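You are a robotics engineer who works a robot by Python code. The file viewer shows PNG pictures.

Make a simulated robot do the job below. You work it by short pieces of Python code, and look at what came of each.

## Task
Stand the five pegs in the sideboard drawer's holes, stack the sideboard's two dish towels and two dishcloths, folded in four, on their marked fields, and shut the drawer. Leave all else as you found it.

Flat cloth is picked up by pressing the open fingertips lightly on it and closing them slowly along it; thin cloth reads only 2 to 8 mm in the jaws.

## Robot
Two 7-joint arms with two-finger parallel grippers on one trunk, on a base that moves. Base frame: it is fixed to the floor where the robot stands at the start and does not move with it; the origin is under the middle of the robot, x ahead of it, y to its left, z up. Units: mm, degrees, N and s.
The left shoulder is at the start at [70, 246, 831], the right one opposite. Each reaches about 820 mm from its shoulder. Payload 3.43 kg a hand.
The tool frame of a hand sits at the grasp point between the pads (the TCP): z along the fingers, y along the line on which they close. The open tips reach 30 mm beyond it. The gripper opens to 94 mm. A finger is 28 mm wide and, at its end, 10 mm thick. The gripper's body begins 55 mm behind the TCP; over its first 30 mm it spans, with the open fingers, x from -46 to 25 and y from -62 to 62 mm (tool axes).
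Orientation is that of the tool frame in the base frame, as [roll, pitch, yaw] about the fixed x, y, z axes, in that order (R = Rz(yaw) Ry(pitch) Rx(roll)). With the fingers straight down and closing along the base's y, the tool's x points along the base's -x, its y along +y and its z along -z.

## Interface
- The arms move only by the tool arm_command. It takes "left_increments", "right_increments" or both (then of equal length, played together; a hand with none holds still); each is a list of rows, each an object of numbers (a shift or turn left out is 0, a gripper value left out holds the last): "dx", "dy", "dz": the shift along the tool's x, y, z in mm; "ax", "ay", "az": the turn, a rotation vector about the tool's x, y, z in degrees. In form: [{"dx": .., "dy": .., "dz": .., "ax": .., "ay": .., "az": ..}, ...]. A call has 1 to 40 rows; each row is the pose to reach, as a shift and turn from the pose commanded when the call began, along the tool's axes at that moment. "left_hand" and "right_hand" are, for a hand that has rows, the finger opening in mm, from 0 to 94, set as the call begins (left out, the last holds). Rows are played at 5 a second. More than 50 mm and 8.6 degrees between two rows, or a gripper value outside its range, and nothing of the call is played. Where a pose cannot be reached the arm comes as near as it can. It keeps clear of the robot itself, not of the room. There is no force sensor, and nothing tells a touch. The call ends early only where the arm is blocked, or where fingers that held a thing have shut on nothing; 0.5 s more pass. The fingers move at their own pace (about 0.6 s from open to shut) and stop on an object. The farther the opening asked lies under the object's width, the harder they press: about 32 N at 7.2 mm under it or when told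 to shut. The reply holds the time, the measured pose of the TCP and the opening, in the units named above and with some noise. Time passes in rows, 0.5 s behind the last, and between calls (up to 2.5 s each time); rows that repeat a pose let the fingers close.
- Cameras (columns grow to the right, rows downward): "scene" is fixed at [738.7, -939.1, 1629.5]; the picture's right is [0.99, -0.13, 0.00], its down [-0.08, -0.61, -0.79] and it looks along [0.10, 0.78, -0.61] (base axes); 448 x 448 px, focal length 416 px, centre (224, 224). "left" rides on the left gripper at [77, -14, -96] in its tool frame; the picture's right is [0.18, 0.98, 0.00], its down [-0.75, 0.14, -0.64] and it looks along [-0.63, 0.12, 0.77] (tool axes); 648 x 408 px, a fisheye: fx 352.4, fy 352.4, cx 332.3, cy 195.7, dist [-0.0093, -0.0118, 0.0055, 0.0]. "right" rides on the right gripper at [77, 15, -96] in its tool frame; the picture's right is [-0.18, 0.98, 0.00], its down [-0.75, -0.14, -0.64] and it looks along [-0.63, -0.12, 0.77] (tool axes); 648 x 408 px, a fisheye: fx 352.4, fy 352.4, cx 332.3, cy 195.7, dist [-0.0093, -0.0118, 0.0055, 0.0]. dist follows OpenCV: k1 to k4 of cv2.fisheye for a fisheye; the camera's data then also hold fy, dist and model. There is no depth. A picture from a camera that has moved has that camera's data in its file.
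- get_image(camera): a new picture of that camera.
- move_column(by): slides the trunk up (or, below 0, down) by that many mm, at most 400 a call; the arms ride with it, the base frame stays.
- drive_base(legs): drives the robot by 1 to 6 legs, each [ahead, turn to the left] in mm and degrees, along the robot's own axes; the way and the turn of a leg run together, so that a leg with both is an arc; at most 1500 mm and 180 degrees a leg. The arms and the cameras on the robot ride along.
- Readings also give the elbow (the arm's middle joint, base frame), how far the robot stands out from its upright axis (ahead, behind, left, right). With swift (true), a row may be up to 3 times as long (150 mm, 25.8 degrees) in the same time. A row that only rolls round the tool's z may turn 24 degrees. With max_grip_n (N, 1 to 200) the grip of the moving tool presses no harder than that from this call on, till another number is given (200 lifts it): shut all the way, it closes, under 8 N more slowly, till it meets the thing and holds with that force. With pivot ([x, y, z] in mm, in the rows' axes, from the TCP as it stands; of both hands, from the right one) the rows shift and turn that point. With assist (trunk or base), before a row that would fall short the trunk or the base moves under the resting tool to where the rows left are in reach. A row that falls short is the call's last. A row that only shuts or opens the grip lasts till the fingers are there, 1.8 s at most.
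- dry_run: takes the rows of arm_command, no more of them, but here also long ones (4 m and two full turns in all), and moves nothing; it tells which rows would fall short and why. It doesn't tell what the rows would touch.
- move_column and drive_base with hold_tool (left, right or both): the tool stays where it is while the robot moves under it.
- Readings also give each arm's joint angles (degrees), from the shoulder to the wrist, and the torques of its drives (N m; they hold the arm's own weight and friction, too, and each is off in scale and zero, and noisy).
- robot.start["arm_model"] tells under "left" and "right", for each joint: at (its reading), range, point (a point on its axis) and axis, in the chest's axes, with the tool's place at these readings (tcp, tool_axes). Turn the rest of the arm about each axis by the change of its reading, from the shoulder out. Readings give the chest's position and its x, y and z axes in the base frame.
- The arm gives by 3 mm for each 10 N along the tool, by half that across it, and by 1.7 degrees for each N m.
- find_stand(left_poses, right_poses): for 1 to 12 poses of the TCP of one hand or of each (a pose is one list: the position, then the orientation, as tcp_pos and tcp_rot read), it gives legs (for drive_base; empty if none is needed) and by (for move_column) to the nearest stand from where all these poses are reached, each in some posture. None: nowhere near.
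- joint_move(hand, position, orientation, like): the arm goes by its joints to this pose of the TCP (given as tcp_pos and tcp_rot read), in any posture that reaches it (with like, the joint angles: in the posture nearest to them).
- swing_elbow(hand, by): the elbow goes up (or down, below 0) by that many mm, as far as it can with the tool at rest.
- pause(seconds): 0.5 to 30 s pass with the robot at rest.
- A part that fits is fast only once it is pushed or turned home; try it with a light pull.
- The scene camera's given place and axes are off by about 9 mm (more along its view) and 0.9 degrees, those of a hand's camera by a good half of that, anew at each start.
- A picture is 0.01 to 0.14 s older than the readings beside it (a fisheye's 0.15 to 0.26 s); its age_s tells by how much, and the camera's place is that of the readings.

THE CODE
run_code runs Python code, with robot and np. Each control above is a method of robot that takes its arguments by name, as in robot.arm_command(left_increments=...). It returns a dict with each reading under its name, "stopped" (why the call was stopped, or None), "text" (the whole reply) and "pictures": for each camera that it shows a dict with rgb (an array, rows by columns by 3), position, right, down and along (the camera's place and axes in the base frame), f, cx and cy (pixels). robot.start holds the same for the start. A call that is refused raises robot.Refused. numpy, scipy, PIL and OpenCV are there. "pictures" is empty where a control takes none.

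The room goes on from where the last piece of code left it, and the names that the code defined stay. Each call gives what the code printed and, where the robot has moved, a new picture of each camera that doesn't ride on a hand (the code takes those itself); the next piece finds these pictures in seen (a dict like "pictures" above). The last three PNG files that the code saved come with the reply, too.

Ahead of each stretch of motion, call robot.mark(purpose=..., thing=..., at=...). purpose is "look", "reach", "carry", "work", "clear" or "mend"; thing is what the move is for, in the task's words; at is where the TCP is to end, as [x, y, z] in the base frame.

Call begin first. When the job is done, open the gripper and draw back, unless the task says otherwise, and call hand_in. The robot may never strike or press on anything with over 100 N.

Request:
begin()

```text
The code runs in /workdir/runs/start0.
t: 0.0
left_tcp_pos: [468.8, 269.0, 872.2]
left_tcp_rot: [-180.0, 0.0, -179.9]
left_finger_gap: 93.9
left_joint angles: [169.7, -15.7, -16.3, 96.4, 46.2, -93.6, 10.3]
left_joint torques: [9.89, 1.43, -2.79, -9.14, 0.01, 0.0, 0.01]
left_elbow: [148.0, 176.0, 1102.0]
right_tcp_pos: [355.1, -47.2, 844.0]
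right_tcp_rot: [-180.0, 0.0, -179.9]
right_finger_gap: 93.9
right_joint angles: [150.8, 26.3, 64.8, 111.3, -8.1, -97.5, 97.8]
right_joint torques: [11.94, 1.45, 5.05, -6.2, -0.16, 0.01, 0.1]
right_elbow: [214.0, -350.0, 1062.0]
trunk travel left (down, up): [-411.0, 429.0]
robot x, y, heading: [-2.5, -2.0, -0.0]
stands out: [520.0, 270.0, 330.0, 420.0]
chest position: [0.1, -0.0, 831.1]
chest axes: [[1.0, 0.0, -0.0001], [0.0, 1.0, 0.0], [0.0001, 0.0, 1.0]]
at 0 s; pictures: scene
```

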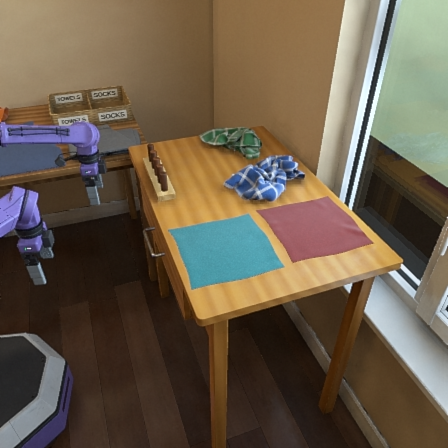

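```python
from PIL import Image
import cv2, json
print({k:(v if k not in('pictures',) else None) for k,v in robot.start.items()})
def save(p,name,scale=1):
    im=Image.fromarray(p['rgb'])
    if scale!=1: im=im.resize((int(im.width*scale),int(im.height*scale)),Image.LANCZOS)
    im.save(name)
P={}
for c in ['scene','left','right']:
    r=robot.get_image(camera=c)
    P[c]=r['pictures'][c]
    print(c,{k:v for k,v in P[c].items() if k!='rgb'})
save(P['scene'],'scene.png',3)
save(P['left'],'left.png',2)
save(P['right'],'right.png',2)
```

```text
{'stopped': None, 'text': 't: 0.0\nleft_tcp_pos: [468.8, 269.0, 872.2]\nleft_tcp_rot: [-180.0, 0.0, -179.9]\nleft_finger_gap: 93.9\nleft_joint angles: [169.7, -15.7, -16.3, 96.4, 46.2, -93.6, 10.3]\nleft_joint torques: [9.89, 1.43, -2.79, -9.14, 0.01, 0.0, 0.01]\nleft_elbow: [148.0, 176.0, 1102.0]\nright_tcp_pos: [355.1, -47.2, 844.0]\nright_tcp_rot: [-180.0, 0.0, -179.9]\nright_finger_gap: 93.9\nright_joint angles: [150.8, 26.3, 64.8, 111.3, -8.1, -97.5, 97.8]\nright_joint torques: [11.94, 1.45, 5.05, -6.2, -0.16, 0.01, 0.1]\nright_elbow: [214.0, -350.0, 1062.0]\ntrunk travel left (down, up): [-411.0, 429.0]\nrobot x, y, heading: [-2.5, -2.0, -0.0]\nstands out: [520.0, 270.0, 330.0, 420.0]\nchest position: [0.1, -0.0, 831.1]\nchest axes: [[1.0, 0.0, -0.0001], [0.0, 1.0, 0.0], [0.0001, 0.0, 1.0]]', 't': 0.0, 'left_tcp_pos': [468.8, 269.0, 872.2], 'left_tcp_rot': [-180.0, 0.0, -179.9], 'left_finger_gap': 93.9, 'left_joint angles': [169.7, -15.7, -16.3, 96.4, 46.2, -93.6, 10.3], 'left_joint torques': [9.89, 1.43, -2.79, -9.14, 0.01, 0.0, 0.01], 'left_elbow': [148.0, 176.0, 1102.0], 'right_tcp_pos': [355.1, -47.2, 844.0], 'right_tcp_rot': [-180.0, 0.0, -179.9], 'right_finger_gap': 93.9, 'right_joint angles': [150.8, 26.3, 64.8, 111.3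, -8.1, -97.5, 97.8], 'right_joint torques': [11.94, 1.45, 5.05, -6.2, -0.16, 0.01, 0.1], 'right_elbow': [214.0, -350.0, 1062.0], 'trunk travel left (down, up)': [-411.0, 429.0], 'robot x, y, heading': [-2.5, -2.0, -0.0], 'stands out': [520.0, 270.0, 330.0, 420.0], 'chest position': [0.1, -0.0, 831.1], 'chest axes': [[1.0, 0.0, -0.0001], [0.0, 1.0, 0.0], [0.0001, 0.0, 1.0]], 'pictures': None, 'arm_model': {'left': {'at': [169.65, -15.68, -16.32, 96.4, 46.23, -93.59, 10.31], 'range': [[-66.0, 170.0], [-23.0, 147.0], [-147.0, 147.0], [2.0, 144.0], [-164.0, 164.0], [-164.0, 164.0], [-172.0, 172.0]], 'point': [[69.9, 177.1, 0.1], [69.9, 246.3, 0.1], [84.9, 222.8, 82.4], [148.4, 176.0, 271.4], [256.4, 201.0, 277.4], [468.5, 269.0, 231.3], [468.6, 269.0, 176.3]], 'axis': [[0.0, -1.0, 0.0], [-0.9838, 0.0, 0.1795], [-0.1728, 0.2703, -0.9471], [-0.2299, 0.924, 0.3056], [-0.9325, -0.299, 0.2025], [-0.1546, -0.8521, 0.5], [-0.0008, -0.0001, 1.0]], 'slides': [False, False, False, False, False, False, False], 'tcp': [468.7, 269.0, 41.3], 'tool_axes': [[-1.0, -0.0009, -0.0008], [-0.0009, 1.0, 0.0001], [0.0008, 0.0001, -1.0]]}, 'right': {'at': [150.77, 26.26, 64.83, 111.32, -8.11, -97.54, 97.75], 'range': [[-66.0, 170.0], [-23.0, 147.0], [-147.0, 147.0], [2.0, 144.0], [-164.0, 164.0], [-164.0, 164.0], [-172.0, 172.0]], 'point': [[69.9, -177.1, 0.1], [69.9, -246.3, 0.1], [107.9, -284.7, 68.1], [213.5, -350.3, 230.9], [271.2, -255.7, 237.7], [355.0, -47.1, 203.1], [355.0, -47.1, 148.1]], 'axis': [[0.0, -1.0, 0.0], [0.8727, 0.0, -0.4882], [0.4378, -0.4424, 0.7827], [-0.698, 0.3814, 0.6061], [0.3687, 0.917, -0.1525], [0.8578, 0.1174, -0.5005], [-0.0003, -0.0006, -1.0]], 'slides': [False, False, False, False, False, False, False], 'tcp': [355.0, -47.2, 13.1], 'tool_axes': [[-1.0, -0.001, 0.0003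], [-0.001, 1.0, -0.0006], [-0.0003, -0.0006, -1.0]]}}}
scene {'position': array([ 738.7, -939.1, 1629.5]), 'right': array([ 0.9914, -0.1309,  0.    ]), 'down': array([-0.0803, -0.6085, -0.7895]), 'along': array([ 0.1034,  0.7827, -0.6137]), 'f': 415.8, 'cx': 224.0, 'cy': 224.0, 'age_s': 0.063}
left {'position': array([392.1, 254.2, 968.3]), 'right': array([-1.843e-01,  9.828e-01, -6.000e-04]), 'down': array([0.7533, 0.1417, 0.6423]), 'along': array([ 0.6314,  0.118 , -0.7664]), 'f': 352.4, 'cx': 332.3, 'cy': 195.7, 'fy': 352.4, 'dist': array([-0.0093, -0.0118,  0.0055,  0.    ]), 'model': 'fisheye', 'age_s': 0.173}
right {'position': array([277.9, -32.7, 940.1]), 'right': array([ 0.1837,  0.983 , -0.0011]), 'down': array([ 0.7539, -0.1402,  0.6418]), 'along': array([ 0.6307, -0.1187, -0.7668]), 'f': 352.4, 'cx': 332.3, 'cy': 195.7, 'fy': 352.4, 'dist': array([-0.0093, -0.0118,  0.0055,  0.    ]), 'model': 'fisheye', 'age_s': 0.218}
at 0 s; pictures: scene.png, left.png, right.png
```

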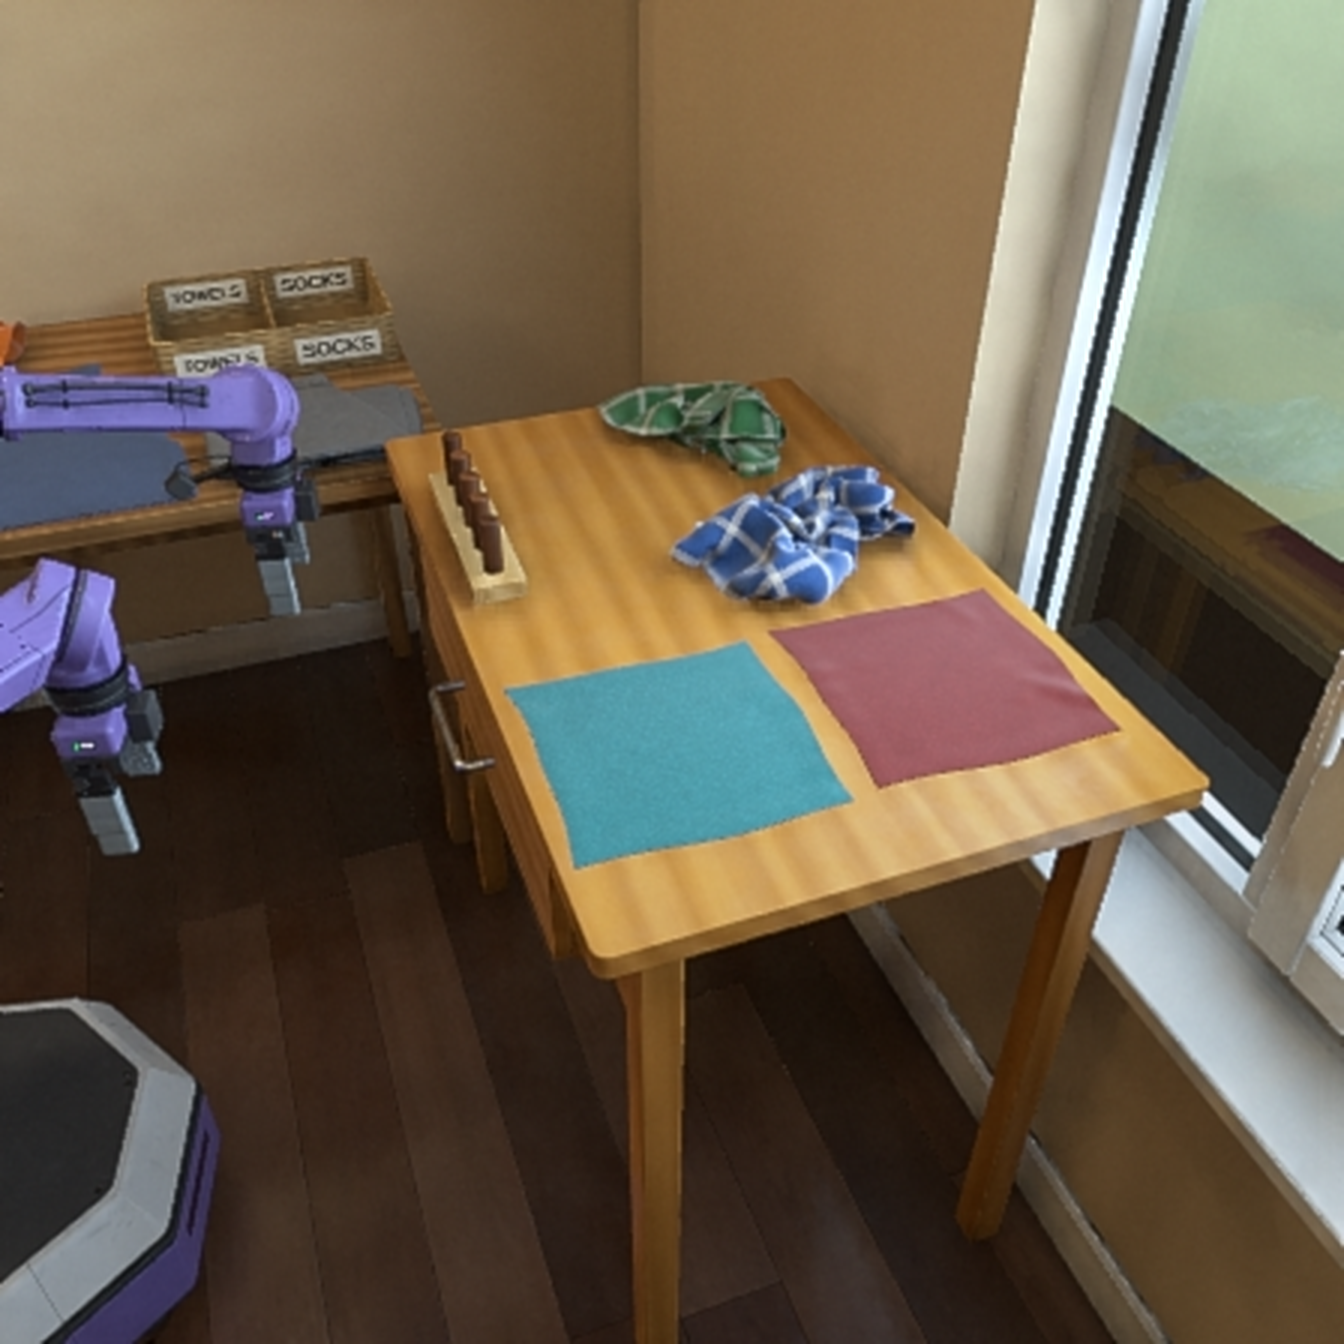

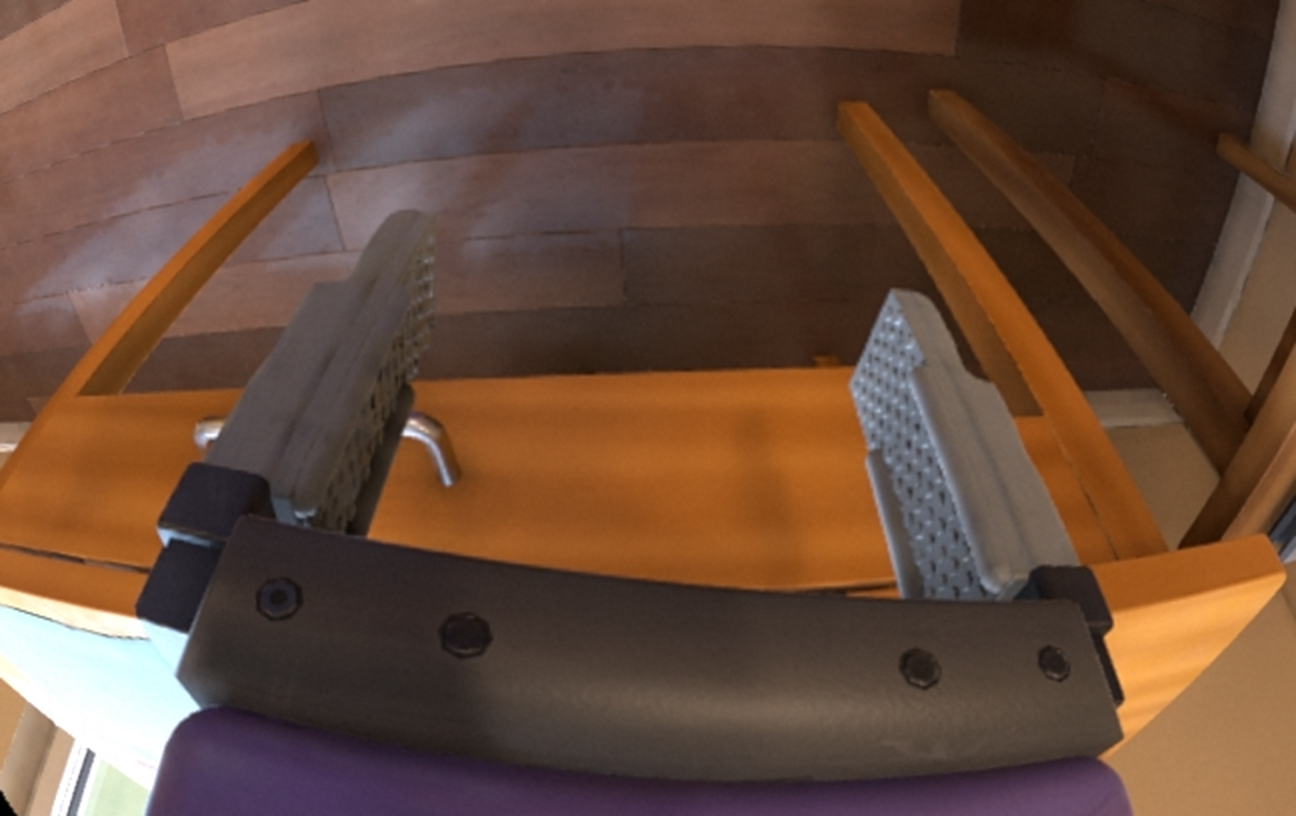

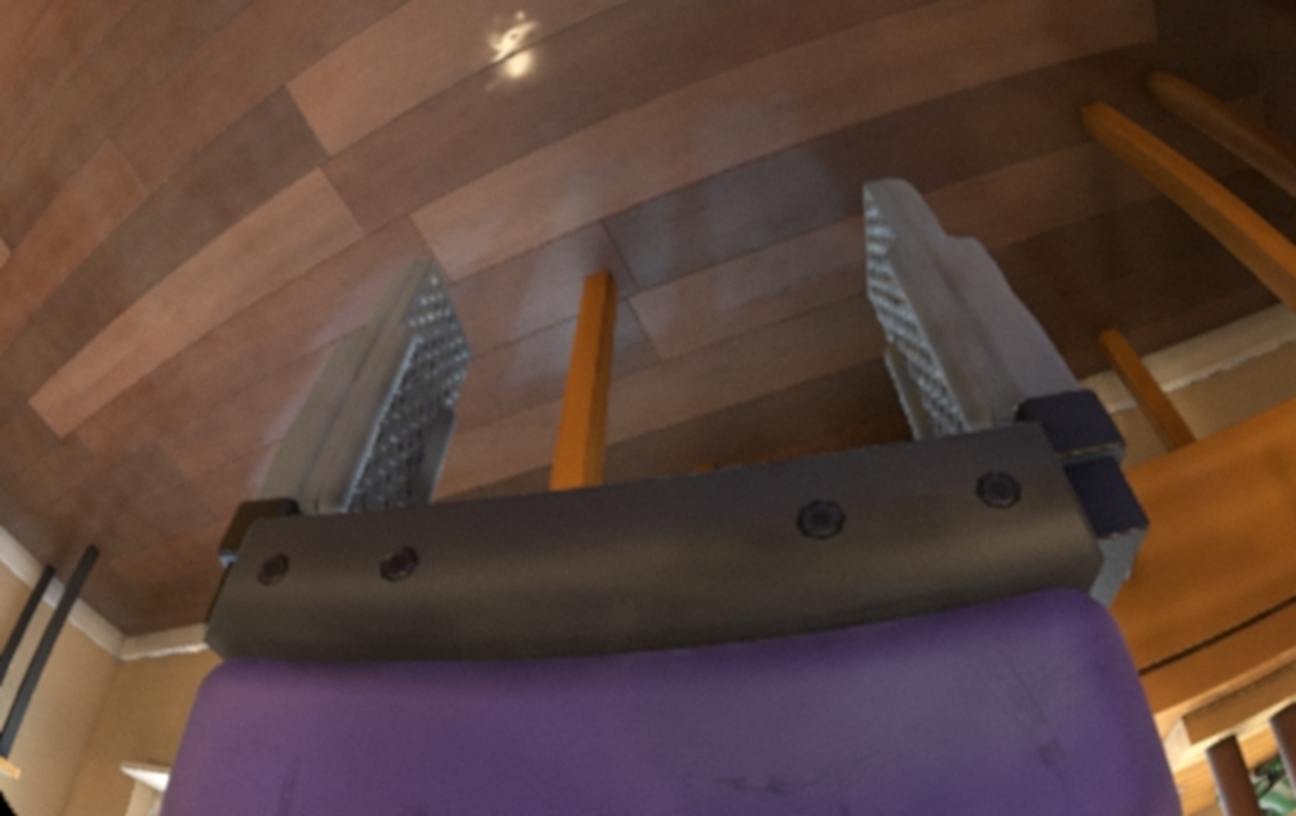

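```python
from scipy.spatial.transform import Rotation as Rot
def ray(p,u,v):
    if p.get('model')=='fisheye':
        x=(u-p['cx'])/p['f']; y=(v-p['cy'])/p['fy']
        rd=np.hypot(x,y); th=rd; k=p['dist']
        for _ in range(20):
            f=th*(1+k[0]*th**2+k[1]*th**4+k[2]*th**6+k[3]*th**8)-rd
            df=1+3*k[0]*th**2+5*k[1]*th**4+7*k[2]*th**6+9*k[3]*th**8
            th-=f/df
        s=np.sin(th)/max(rd,1e-9)
        d=np.array([x*s,y*s,np.cos(th)])
    else:
        d=np.array([(u-p['cx'])/p['f'],(v-p['cy'])/p['f'],1.])
    w=d[0]*np.array(p['right'])+d[1]*np.array(p['down'])+d[2]*np.array(p['along'])
    return np.array(p['position'],float),w/np.linalg.norm(w)
def proj(p,X):
    X=np.asarray(X,float); D=X-np.array(p['position'])
    x=D@np.array(p['right']); y=D@np.array(p['down']); z=D@np.array(p['along'])
    if p.get('model')=='fisheye':
        r=np.hypot(x,y); th=np.arctan2(r,z); k=p['dist']
        td=th*(1+k[0]*th**2+k[1]*th**4+k[2]*th**6+k[3]*th**8)
        s=td/np.maximum(r,1e-9)
        return np.stack([p['cx']+p['f']*x*s,p['cy']+p['fy']*y*s],-1)
    z=np.where(z>1e-6,z,1e-6)
    return np.stack([p['cx']+p['f']*x/z,p['cy']+p['f']*y/z],-1)
def onz(p,u,v,z):
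    o,d=ray(p,u,v); return o+d*(z-o[2])/d[2]
def onx(p,u,v,x):
    o,d=ray(p,u,v); return o+d*(x-o[0])/d[0]
def tri(*obs):
    A=np.zeros((3,3));b=np.zeros(3);rs=[]
    for p,u,v in obs:
        o,d=ray(p,u,v); M=np.eye(3)-np.outer(d,d); A+=M;b+=M@o;rs.append((o,M))
    X=np.linalg.solve(A,b)
    return X,[round(float(np.linalg.norm(M@(X-o))),1) for o,M in rs]
np.set_printoptions(precision=1,suppress=True)
def crop(p,box,name,scale=6,grid=None):
    im=Image.fromarray(p['rgb'] if isinstance(p,dict) else p).crop(box)
    im=im.resize((im.width*scale,im.height*scale),Image.BICUBIC)
    if grid:
        from PIL import ImageDraw
        d=ImageDraw.Draw(im)
        for u in range((box[0]//grid+1)*grid,box[2],grid):
            x=(u-box[0]+.5)*scale; d.line([x,0,x,8],fill=(255,255,0)); d.text((x+2,8),str(u),fill=(255,255,0))
        for v in range((box[1]//grid+1)*grid,box[3],grid):
            y=(v-box[1]+.5)*scale; d.line([0,y,8,y],fill=(255,255,0)); d.text((10,y-4),str(v),fill=(255,255,0))
    im.save(name)
S=P['scene'];L=P['left'];R=P['right']
# table corner far-left front
print('corner',tri((S,387/3,443/3),(L,1285/2,577/2)))
print('handle base',tri((S,463/3,685/3),(L,450/2,480/2)))
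print('leg feet',onz(S,492/3,890/3,0),onz(L,850/2,103/2,0),onz(S,460/3,840/3,0),onz(L,935/2,95/2,0),onz(L,310/2,148/2,0),onz(R,600/2,272/2,0),onz(S,980/3,1235/3,0))
for z in [740,760,780,800,820]:
    print(z,[onz(S,u/3,v/3,z) for u,v in [(387,443),(790,378),(1210,780),(600,965)]])
# multi-frame average scene
def avgimg(cam,n=6):
    ps=[robot.get_image(camera=cam)['pictures'][cam] for _ in range(n)]
    p=dict(ps[-1]); p['rgb']=np.mean([q['rgb'].astype(float) for q in ps],0).round().astype(np.uint8); return p
S0=avgimg('scene',8)
crop(S0,(120,110,320,230),'a.png',7,10)
crop(S0,(130,190,410,340),'b.png',5,10)
```

```text
corner (array([558. , 605. , 843.9]), [2.3, 2.3])
handle base (array([648.8, 196.9, 745.2]), [0.8, 0.8])
leg feet [622.3 568.1   0. ] [614.9 563.8   0. ] [566.9 697.1   0. ] [566.9 684.9   0. ] [ 807.5 -227.8    0. ] [ 797.1 -232.     0. ] [1262.7 -139.9    0. ]
740 [array([533.1, 814.8, 740. ]), array([1188.2,  961.6,  740. ]), array([1422.1,  -60.7,  740. ]), array([ 769.1, -218.6,  740. ])]
760 [array([537.7, 775.4, 760. ]), array([1178.1,  918.8,  760. ]), array([1406.8,  -80.4,  760. ]), array([ 768.4, -234.8,  760. ])]
780 [array([542.3, 736. , 780. ]), array([1168. ,  876.1,  780. ]), array([1391.4, -100.2,  780. ]), array([ 767.7, -251. ,  780. ])]
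800 [array([546.9, 696.5, 800. ]), array([1157.9,  833.4,  800. ]), array([1376. , -119.9,  800. ]), array([ 767.1, -267.2,  800. ])]
820 [array([551.6, 657.1, 820. ]), array([1147.8,  790.6,  820. ]), array([1360.7, -139.7,  820. ]), array([ 766.4, -283.4,  820. ])]
at 0 s; pictures: a.png, b.png
```

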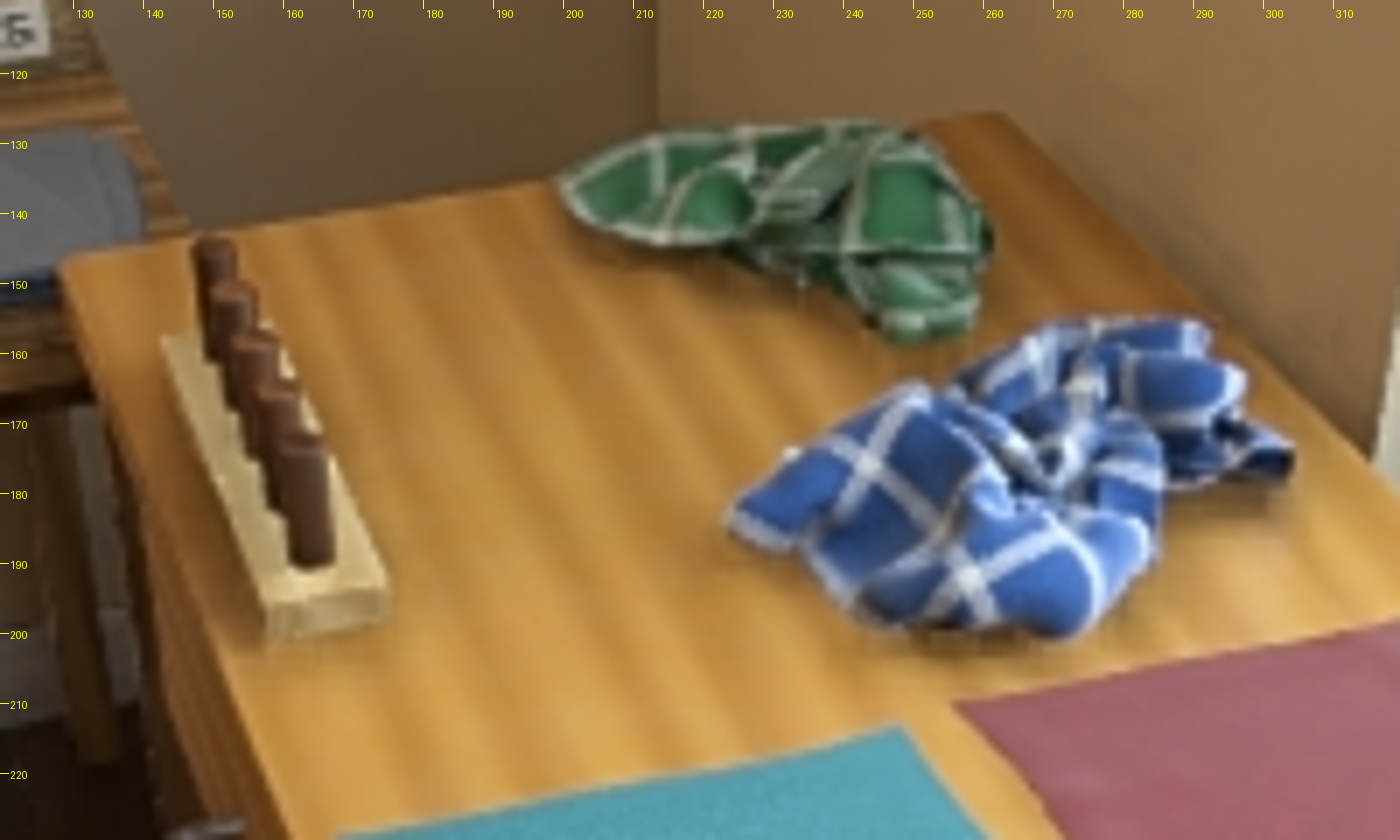

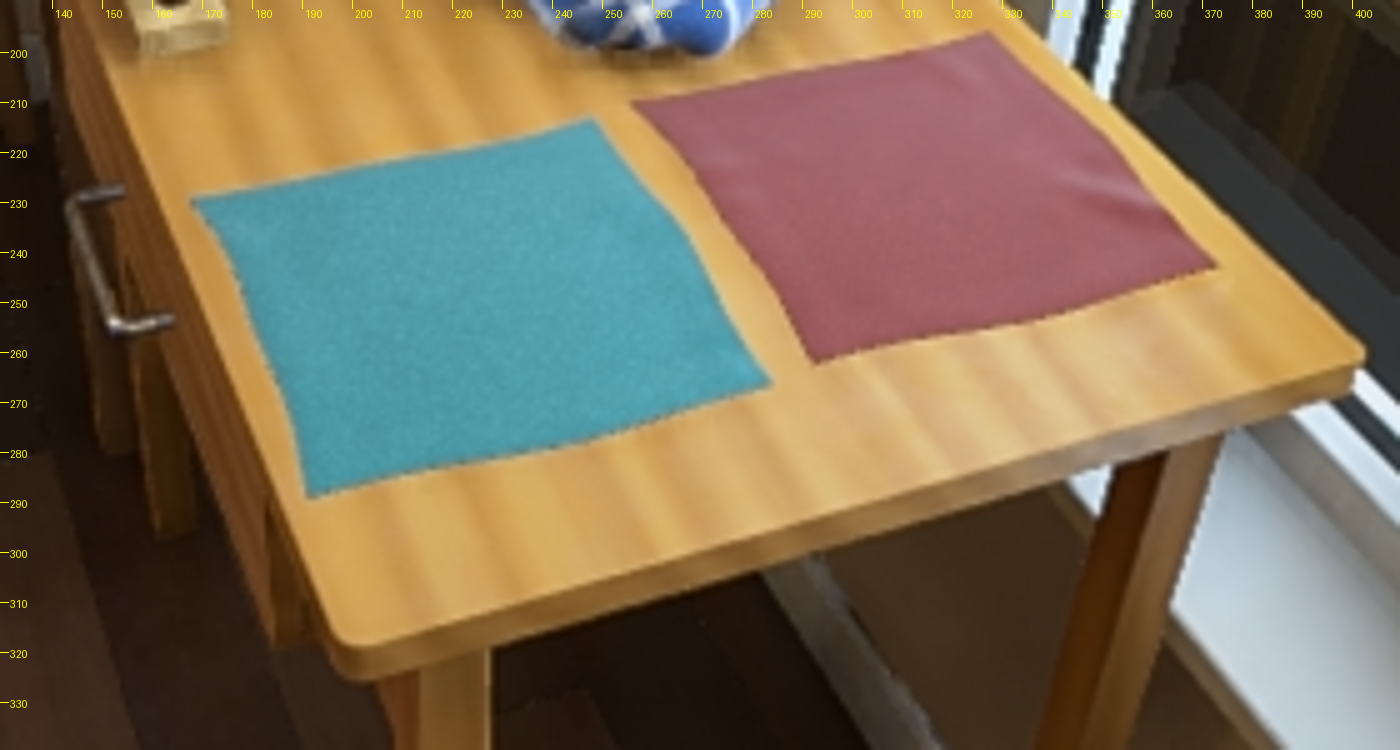

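```python
from PIL import ImageDraw
ZT=844.
cs=[onz(S,u,v,ZT) for u,v in [(128,146),(262,125),(404,260),(199,320.5)]]
print(cs)
for i in range(4):
    d=cs[(i+1)%4]-cs[i]; print(np.linalg.norm(d),np.degrees(np.arctan2(d[1],d[0])))
for nm,pts in dict(teal=[(167.5,229),(248.5,212.7),(283.7,266),(190.7,289)],red=[(255.5,209.5),(327.5,195.5),(373,242.5),(292,262)]).items():
    c=[onz(S,u,v,ZT) for u,v in pts]; print(nm,c,[round(np.linalg.norm(c[i]-c[(i+1)%4])) for i in range(4)])
print('handle',onz(S,143,230,745),onz(S,152.5,255,745),onz(S,154,227,745),onz(S,164,253,745))
crop(L,(70,170,300,290),'a.png',6,10)
crop(L,(420,140,648,400),'b.png',5,10)
```

```text
[array([552.4, 624.9, 844. ]), array([1131.9,  750.3,  844. ]), array([1344. , -163.6,  844. ]), array([ 763.5, -299.1,  844. ])]
592.9411786777938 12.205442269255796
938.2180466203633 -76.93357397091941
596.1391432092634 -166.86812194267358
947.8144625948133 102.86908401019095
teal [array([698. ,  60.6, 844. ]), array([956.2, 110.7, 844. ]), array([1007.9, -143.4,  844. ]), array([ 750.9, -195.2,  844. ])] [263, 259, 262, 261]
red [array([981.7, 124.9, 844. ]), array([1238. ,  172.4,  844. ]), array([1289.7,  -81.1,  844. ]), array([1034.4, -130.9,  844. ])] [261, 259, 260, 261]
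handle [610.1 192.1 745. ] [642.6  60.2 745. ] [647.2 203.8 745. ] [678.8  64.9 745. ]
at 0 s; pictures: a.png, b.png
```

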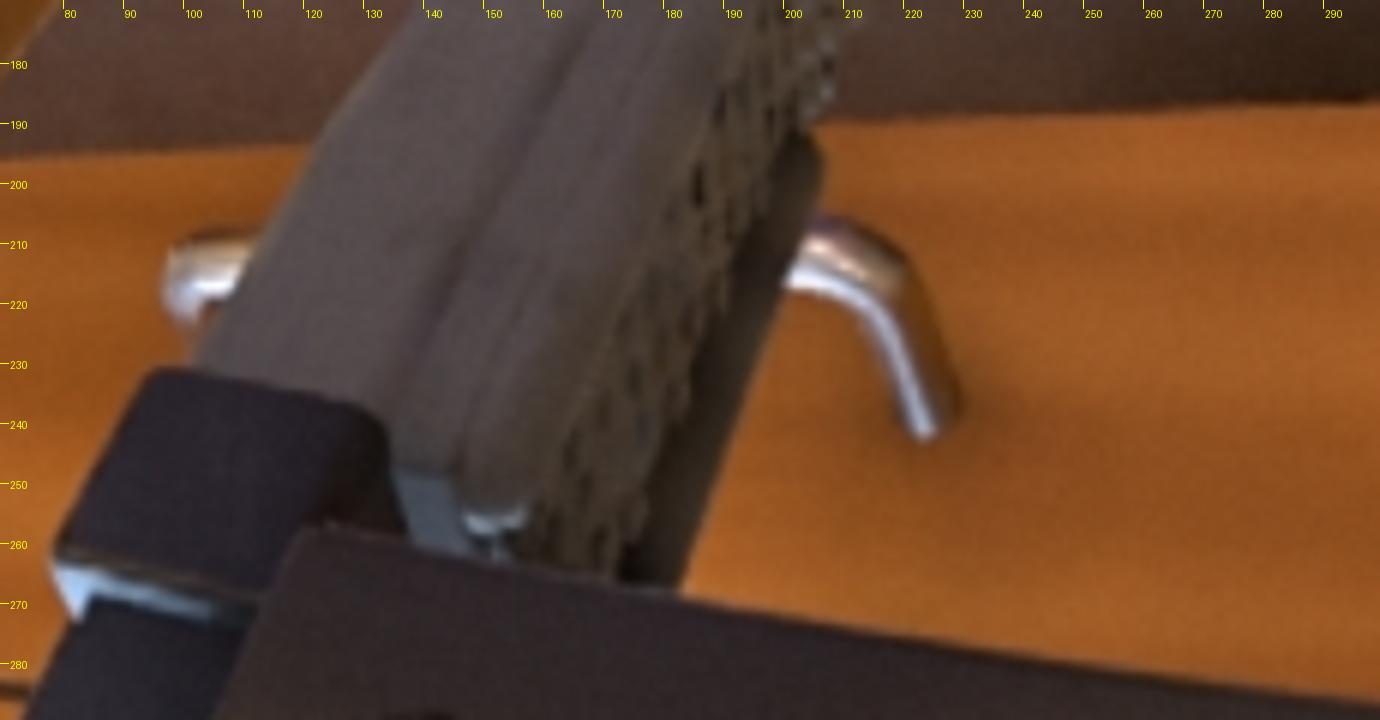

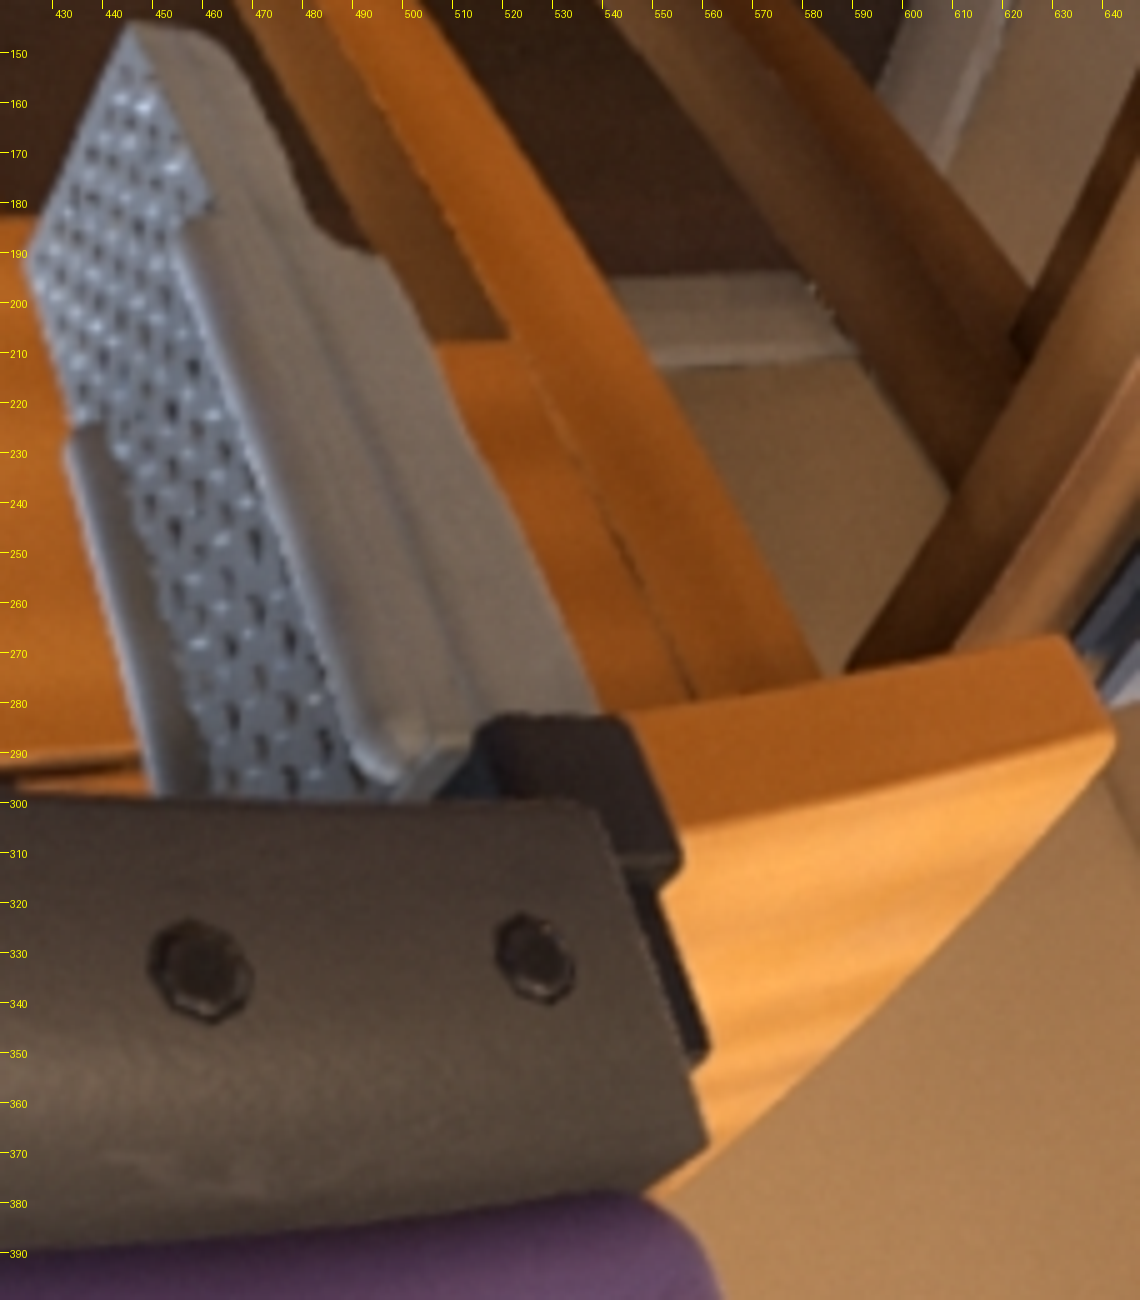

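```python
import os
print(os.cpu_count())
AM=robot.start['arm_model']
def rodr(a,t):
    a=np.asarray(a,float);a=a/np.linalg.norm(a);K=np.array([[0,-a[2],a[1]],[a[2],0,-a[0]],[-a[1],a[0],0]])
    return np.eye(3)+np.sin(t)*K+(1-np.cos(t))*K@K
def fk(h,q,full=False):
    m=AM[h];Rm=np.eye(3);t=np.zeros(3);pts=[];axs=[]
    for i in range(7):
        p=np.array(m['point'][i]);a=np.array(m['axis'][i])
        pts.append(Rm@p+t);axs.append(Rm@a)
        Ri=rodr(a,np.radians(q[i]-m['at'][i]));ti=p-Ri@p
        t=Rm@ti+t;Rm=Rm@Ri
    T=Rm@np.array(m['tcp'])+t;Rt=Rm@np.array(m['tool_axes']).T
    return (T,Rt,np.array(pts),np.array(axs)) if full else (T,Rt)
def ik(h,p,Rt,q0,iters=80):
    q=np.array(q0,float);rg=np.array(AM[h]['range'])
    for _ in range(iters):
        T,Rc,pts,axs=fk(h,q,True)
        e=np.r_[p-T,200*Rot.from_matrix(Rt@Rc.T).as_rotvec()]
        if np.linalg.norm(e)<0.3:break
        J=np.r_[np.cross(axs,T-pts).T,200*axs.T]
        for k in range(3):
            dq=J.T@np.linalg.solve(J@J.T+100*np.eye(6),e)
            bad=((q<=rg[:,0]+2)&(dq<0))|((q>=rg[:,1]-2)&(dq>0))
            if not bad.any():break
            J[:,bad]=0
        dq=np.degrees(dq);dq*=min(1,12/max(abs(dq).max(),1e-9))
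        q=np.clip(q+dq,rg[:,0]+2,rg[:,1]-2)
    return q,np.linalg.norm(e)
print(fk('left',robot.start['left_joint angles']))
print(fk('left',[0,0,0,2,0,0,0],True)[2], fk('left',[0,0,0,2,0,0,0])[0])
# base outline from the scene picture
for z in (200,250,300):
    print(z,[onz(S,u/3,v/3,z) for u,v in [(85,1000),(195,1078),(165,1220),(20,1335)]])
print([a for a in dir(robot) if not a.startswith('_')])
```

```text
2
(array([468.6, 268.9,  41.6]), array([[-1., -0.,  0.],
       [-0.,  1.,  0.],
       [-0.,  0., -1.]]))
[[  69.9  177.1    0.1]
 [  69.9  246.3    0.1]
 [  69.9  246.3  -86.8]
 [  40.2  246.2 -289.4]
 [  66.2  246.3 -397.4]
 [  58.3  246.3 -624.7]
 [  56.4  246.3 -679.7]] [  51.7  246.3 -814.6]
200 [array([ 69.9, 251.9, 200. ]), array([243.1, 103. , 200. ]), array([240.4, -92.9, 200. ]), array([ 105.8, -209.1,  200. ])]
250 [array([ 93.3, 210.3, 250. ]), array([260.5,  66.5, 250. ]), array([ 257.8, -122.5,  250. ]), array([ 128. , -234.6,  250. ])]
300 [array([116.7, 168.6, 300. ]), array([277.8,  30.1, 300. ]), array([ 275.3, -152.1,  300. ]), array([ 150.1, -260.1,  300. ])]
['Refused', 'start']
at 0 s; pictures: none, as the robot has not moved
```

```python
YAW=13.0; O=np.array([658.,163.,0.])
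def Rz(d): return Rot.from_euler('z',d,degrees=True).as_matrix()
def T2B(p): return O+Rz(YAW)@np.asarray(p,float)
def B2T(p): return (np.asarray(p,float)-O)@Rz(YAW)
ST=dict(robot.start); LOG=[]; PICS=[]
def upd(r,quiet=False):
    global ST
    ST={**ST,**{k:v for k,v in r.items() if k!='pictures'}}
    LOG.append({k:v for k,v in r.items() if k not in('pictures','text')})
    if not quiet: status(r)
    return r
def meas(h):
    return np.array(ST[h+'_tcp_pos'],float),Rot.from_euler('xyz',ST[h+'_tcp_rot'],degrees=True).as_matrix()
def status(r=None):
    if r is not None and r.get('stopped'): print('STOPPED:',r['stopped'])
    for h in('left','right'):
        p,Rm=meas(h); Rt=Rz(-YAW)@Rm
        print(h,'T',B2T(p),'z',np.round(Rt[:,2],2).tolist(),'y',np.round(Rt[:,1],2).tolist(),'gap',ST[h+'_finger_gap'],'q',np.round(ST[h+'_joint angles']).astype(int).tolist())
    c=np.array(ST['chest position']);ax=np.array(ST['chest axes'])
    print('t',ST['t'],'chest T',B2T(c),'hd',round(np.degrees(np.arctan2(ax[0][1],ax[0][0]))-YAW,2))
def pic(cam,n=1):
    rs=[robot.get_image(camera=cam) for _ in range(n)]
    p=dict(rs[-1]['pictures'][cam])
    if n>1:
        p['rgb']=np.mean([q['pictures'][cam]['rgb'].astype(float) for q in rs],0).round().astype(np.uint8)
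        for k in('position','right','down','along'): p[k]=np.mean([q['pictures'][cam][k] for q in rs],0)
    p['cam']=cam; p['id']=len(PICS); PICS.append(p); return p
for k,c in((L,'left'),(R,'right'),(S0,'scene')):
    k['cam']=c;k['id']=len(PICS);PICS.append(k)
robot.mark(purpose='reach',thing='sideboard drawer handle',at=[627,126,745])
upd(robot.move_column(by=330),True)
r=upd(robot.drive_base(legs=[[40,13]]))
print(r['text'])
L1=pic('left',3);R1=pic('right',3);S1=pic('scene',4)
def saveh(p,name,scale=2):
    im=Image.fromarray(p['rgb'][::-1,::-1]); im.resize((int(im.width*scale),int(im.height*scale)),Image.LANCZOS).save(name)
save(L1,'left.png',2);save(R1,'right.png',2)
```

```text
left T [-167.7  253.9 1202. ] z [-0.0, 0.0, -1.0] y [-0.0, 1.0, 0.0] gap 93.9 q [170, -16, -16, 96, 46, -94, 10]
right T [-281.9  -62.2 1173.4] z [-0.0, -0.0, -1.0] y [-0.0, 1.0, -0.0] gap 93.9 q [151, 26, 65, 111, -8, -97, 98]
t 6.1 chest T [-636.9  -14.9 1160.8] hd -0.03
t: 6.1
left_tcp_pos: [437.5, 372.7, 1202.0]
left_tcp_rot: [180.0, 0.0, -167.0]
left_finger_gap: 93.9
left_joint angles: [169.7, -15.5, -16.2, 96.3, 46.1, -93.7, 10.5]
left_joint torques: [9.84, 1.68, -2.73, -9.37, 0.01, -0.04, 0.01]
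left_elbow: [145.0, 210.0, 1432.0]
right_tcp_pos: [397.3, 39.0, 1173.4]
right_tcp_rot: [-179.9, -0.1, -167.0]
right_finger_gap: 93.9
right_joint angles: [150.9, 26.2, 64.7, 111.4, -8.1, -97.4, 97.7]
right_joint torques: [11.73, 0.92, 4.89, -6.38, -0.09, -0.08, 0.11]
right_elbow: [327.0, -289.0, 1392.0]
trunk travel left (down, up): [-741.0, 99.0]
robot x, y, heading: [39.0, 3.7, 12.9]
stands out: [520.0, 270.0, 330.0, 420.0]
chest position: [40.8, 5.2, 1160.8]
chest axes: [[0.9745, 0.2244, -0.0007], [-0.2244, 0.9745, -0.0006], [0.0005, 0.0007, 1.0]]
at 6 s; pictures: scene, left.png, right.png
```

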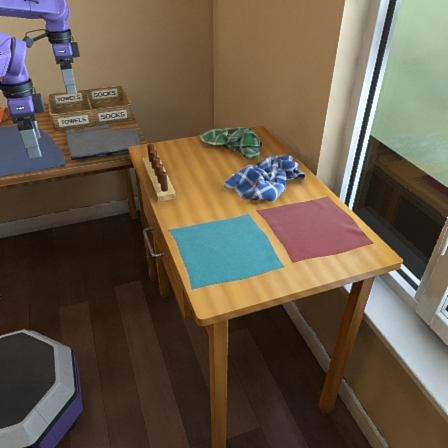

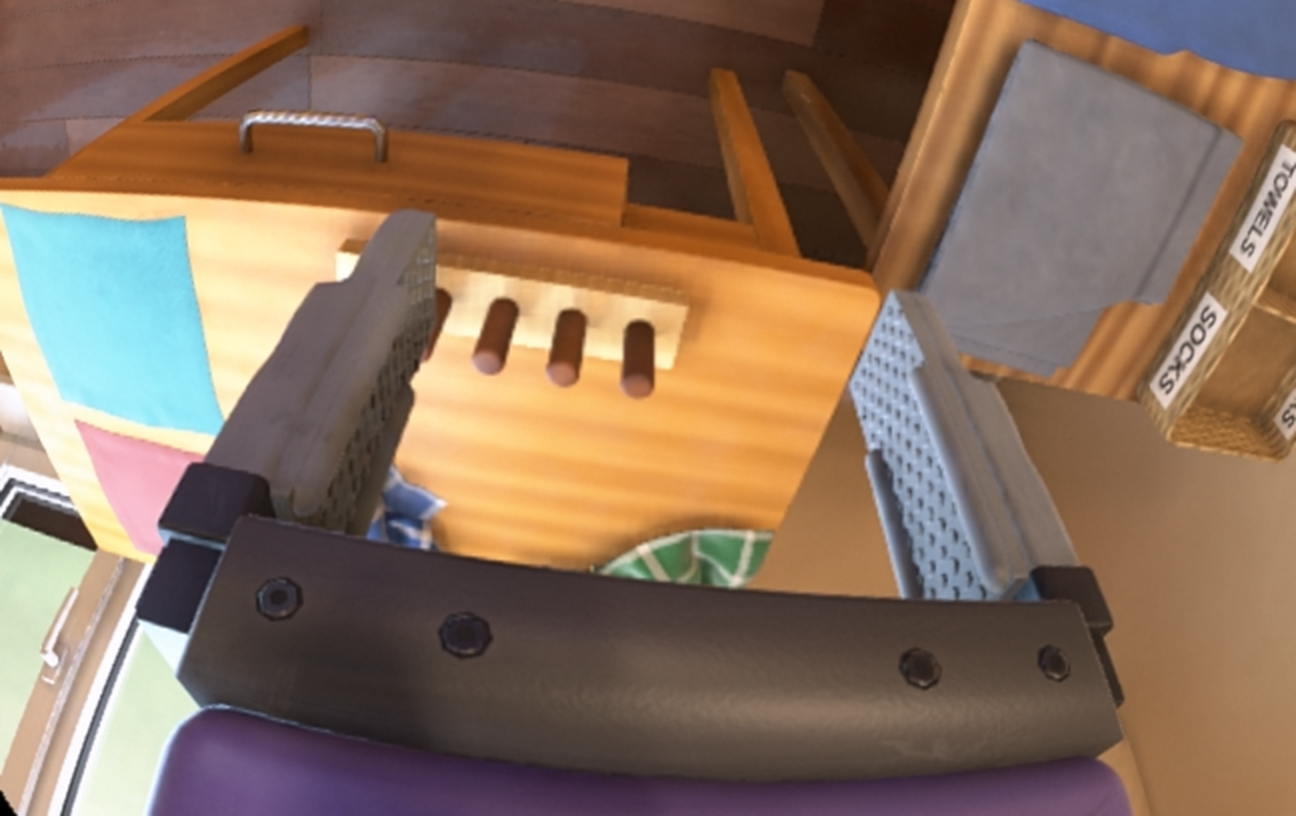

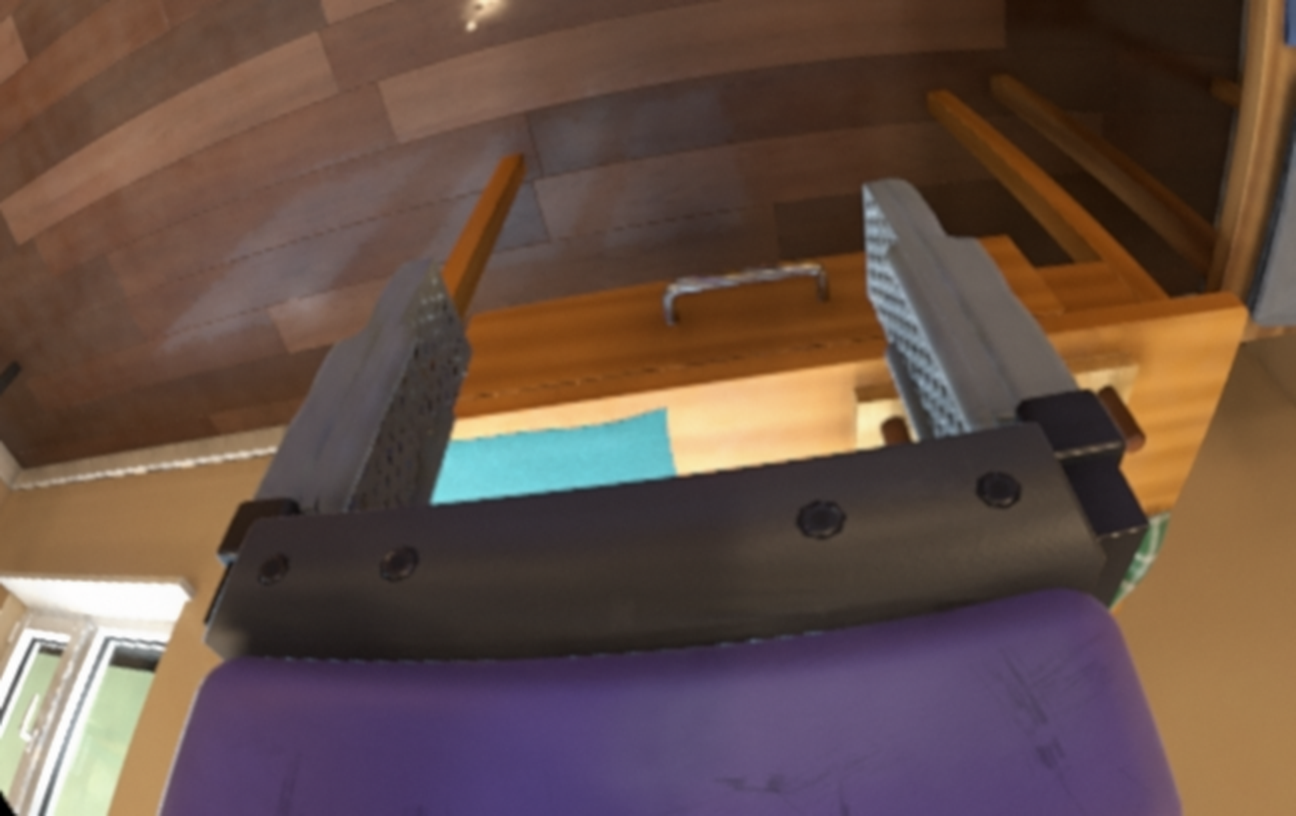

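```python
def sheet(items,name,cols=2):
    ims=[]
    for it in items:
        p,box,sc=it[:3]; g=it[3] if len(it)>3 else 10
        crop(p,box,'/tmp/_t.png',sc,g); ims.append(Image.open('/tmp/_t.png').copy())
    rows=[ims[i:i+cols] for i in range(0,len(ims),cols)]
    W=max(sum(i.width+4 for i in r) for r in rows);H=sum(max(i.height for i in r)+4 for r in rows)
    out=Image.new('RGB',(W,H));y=0
    for r in rows:
        x=0
        for i in r: out.paste(i,(x,y));x+=i.width+4
        y+=max(i.height for i in r)+4
    out.save(name)
sheet([(L1,(110,45,210,95),7),(R1,(322,122,422,172),7),(L1,(160,110,360,210),7)],'a.png')
sheet([(L1,(0,90,120,240),5),(L1,(390,110,460,170),6),(R1,(300,170,460,250),5),(R1,(530,130,640,240),5)],'b.png')
```

```text
at 6 s; pictures: a.png, _t.png, b.png
```

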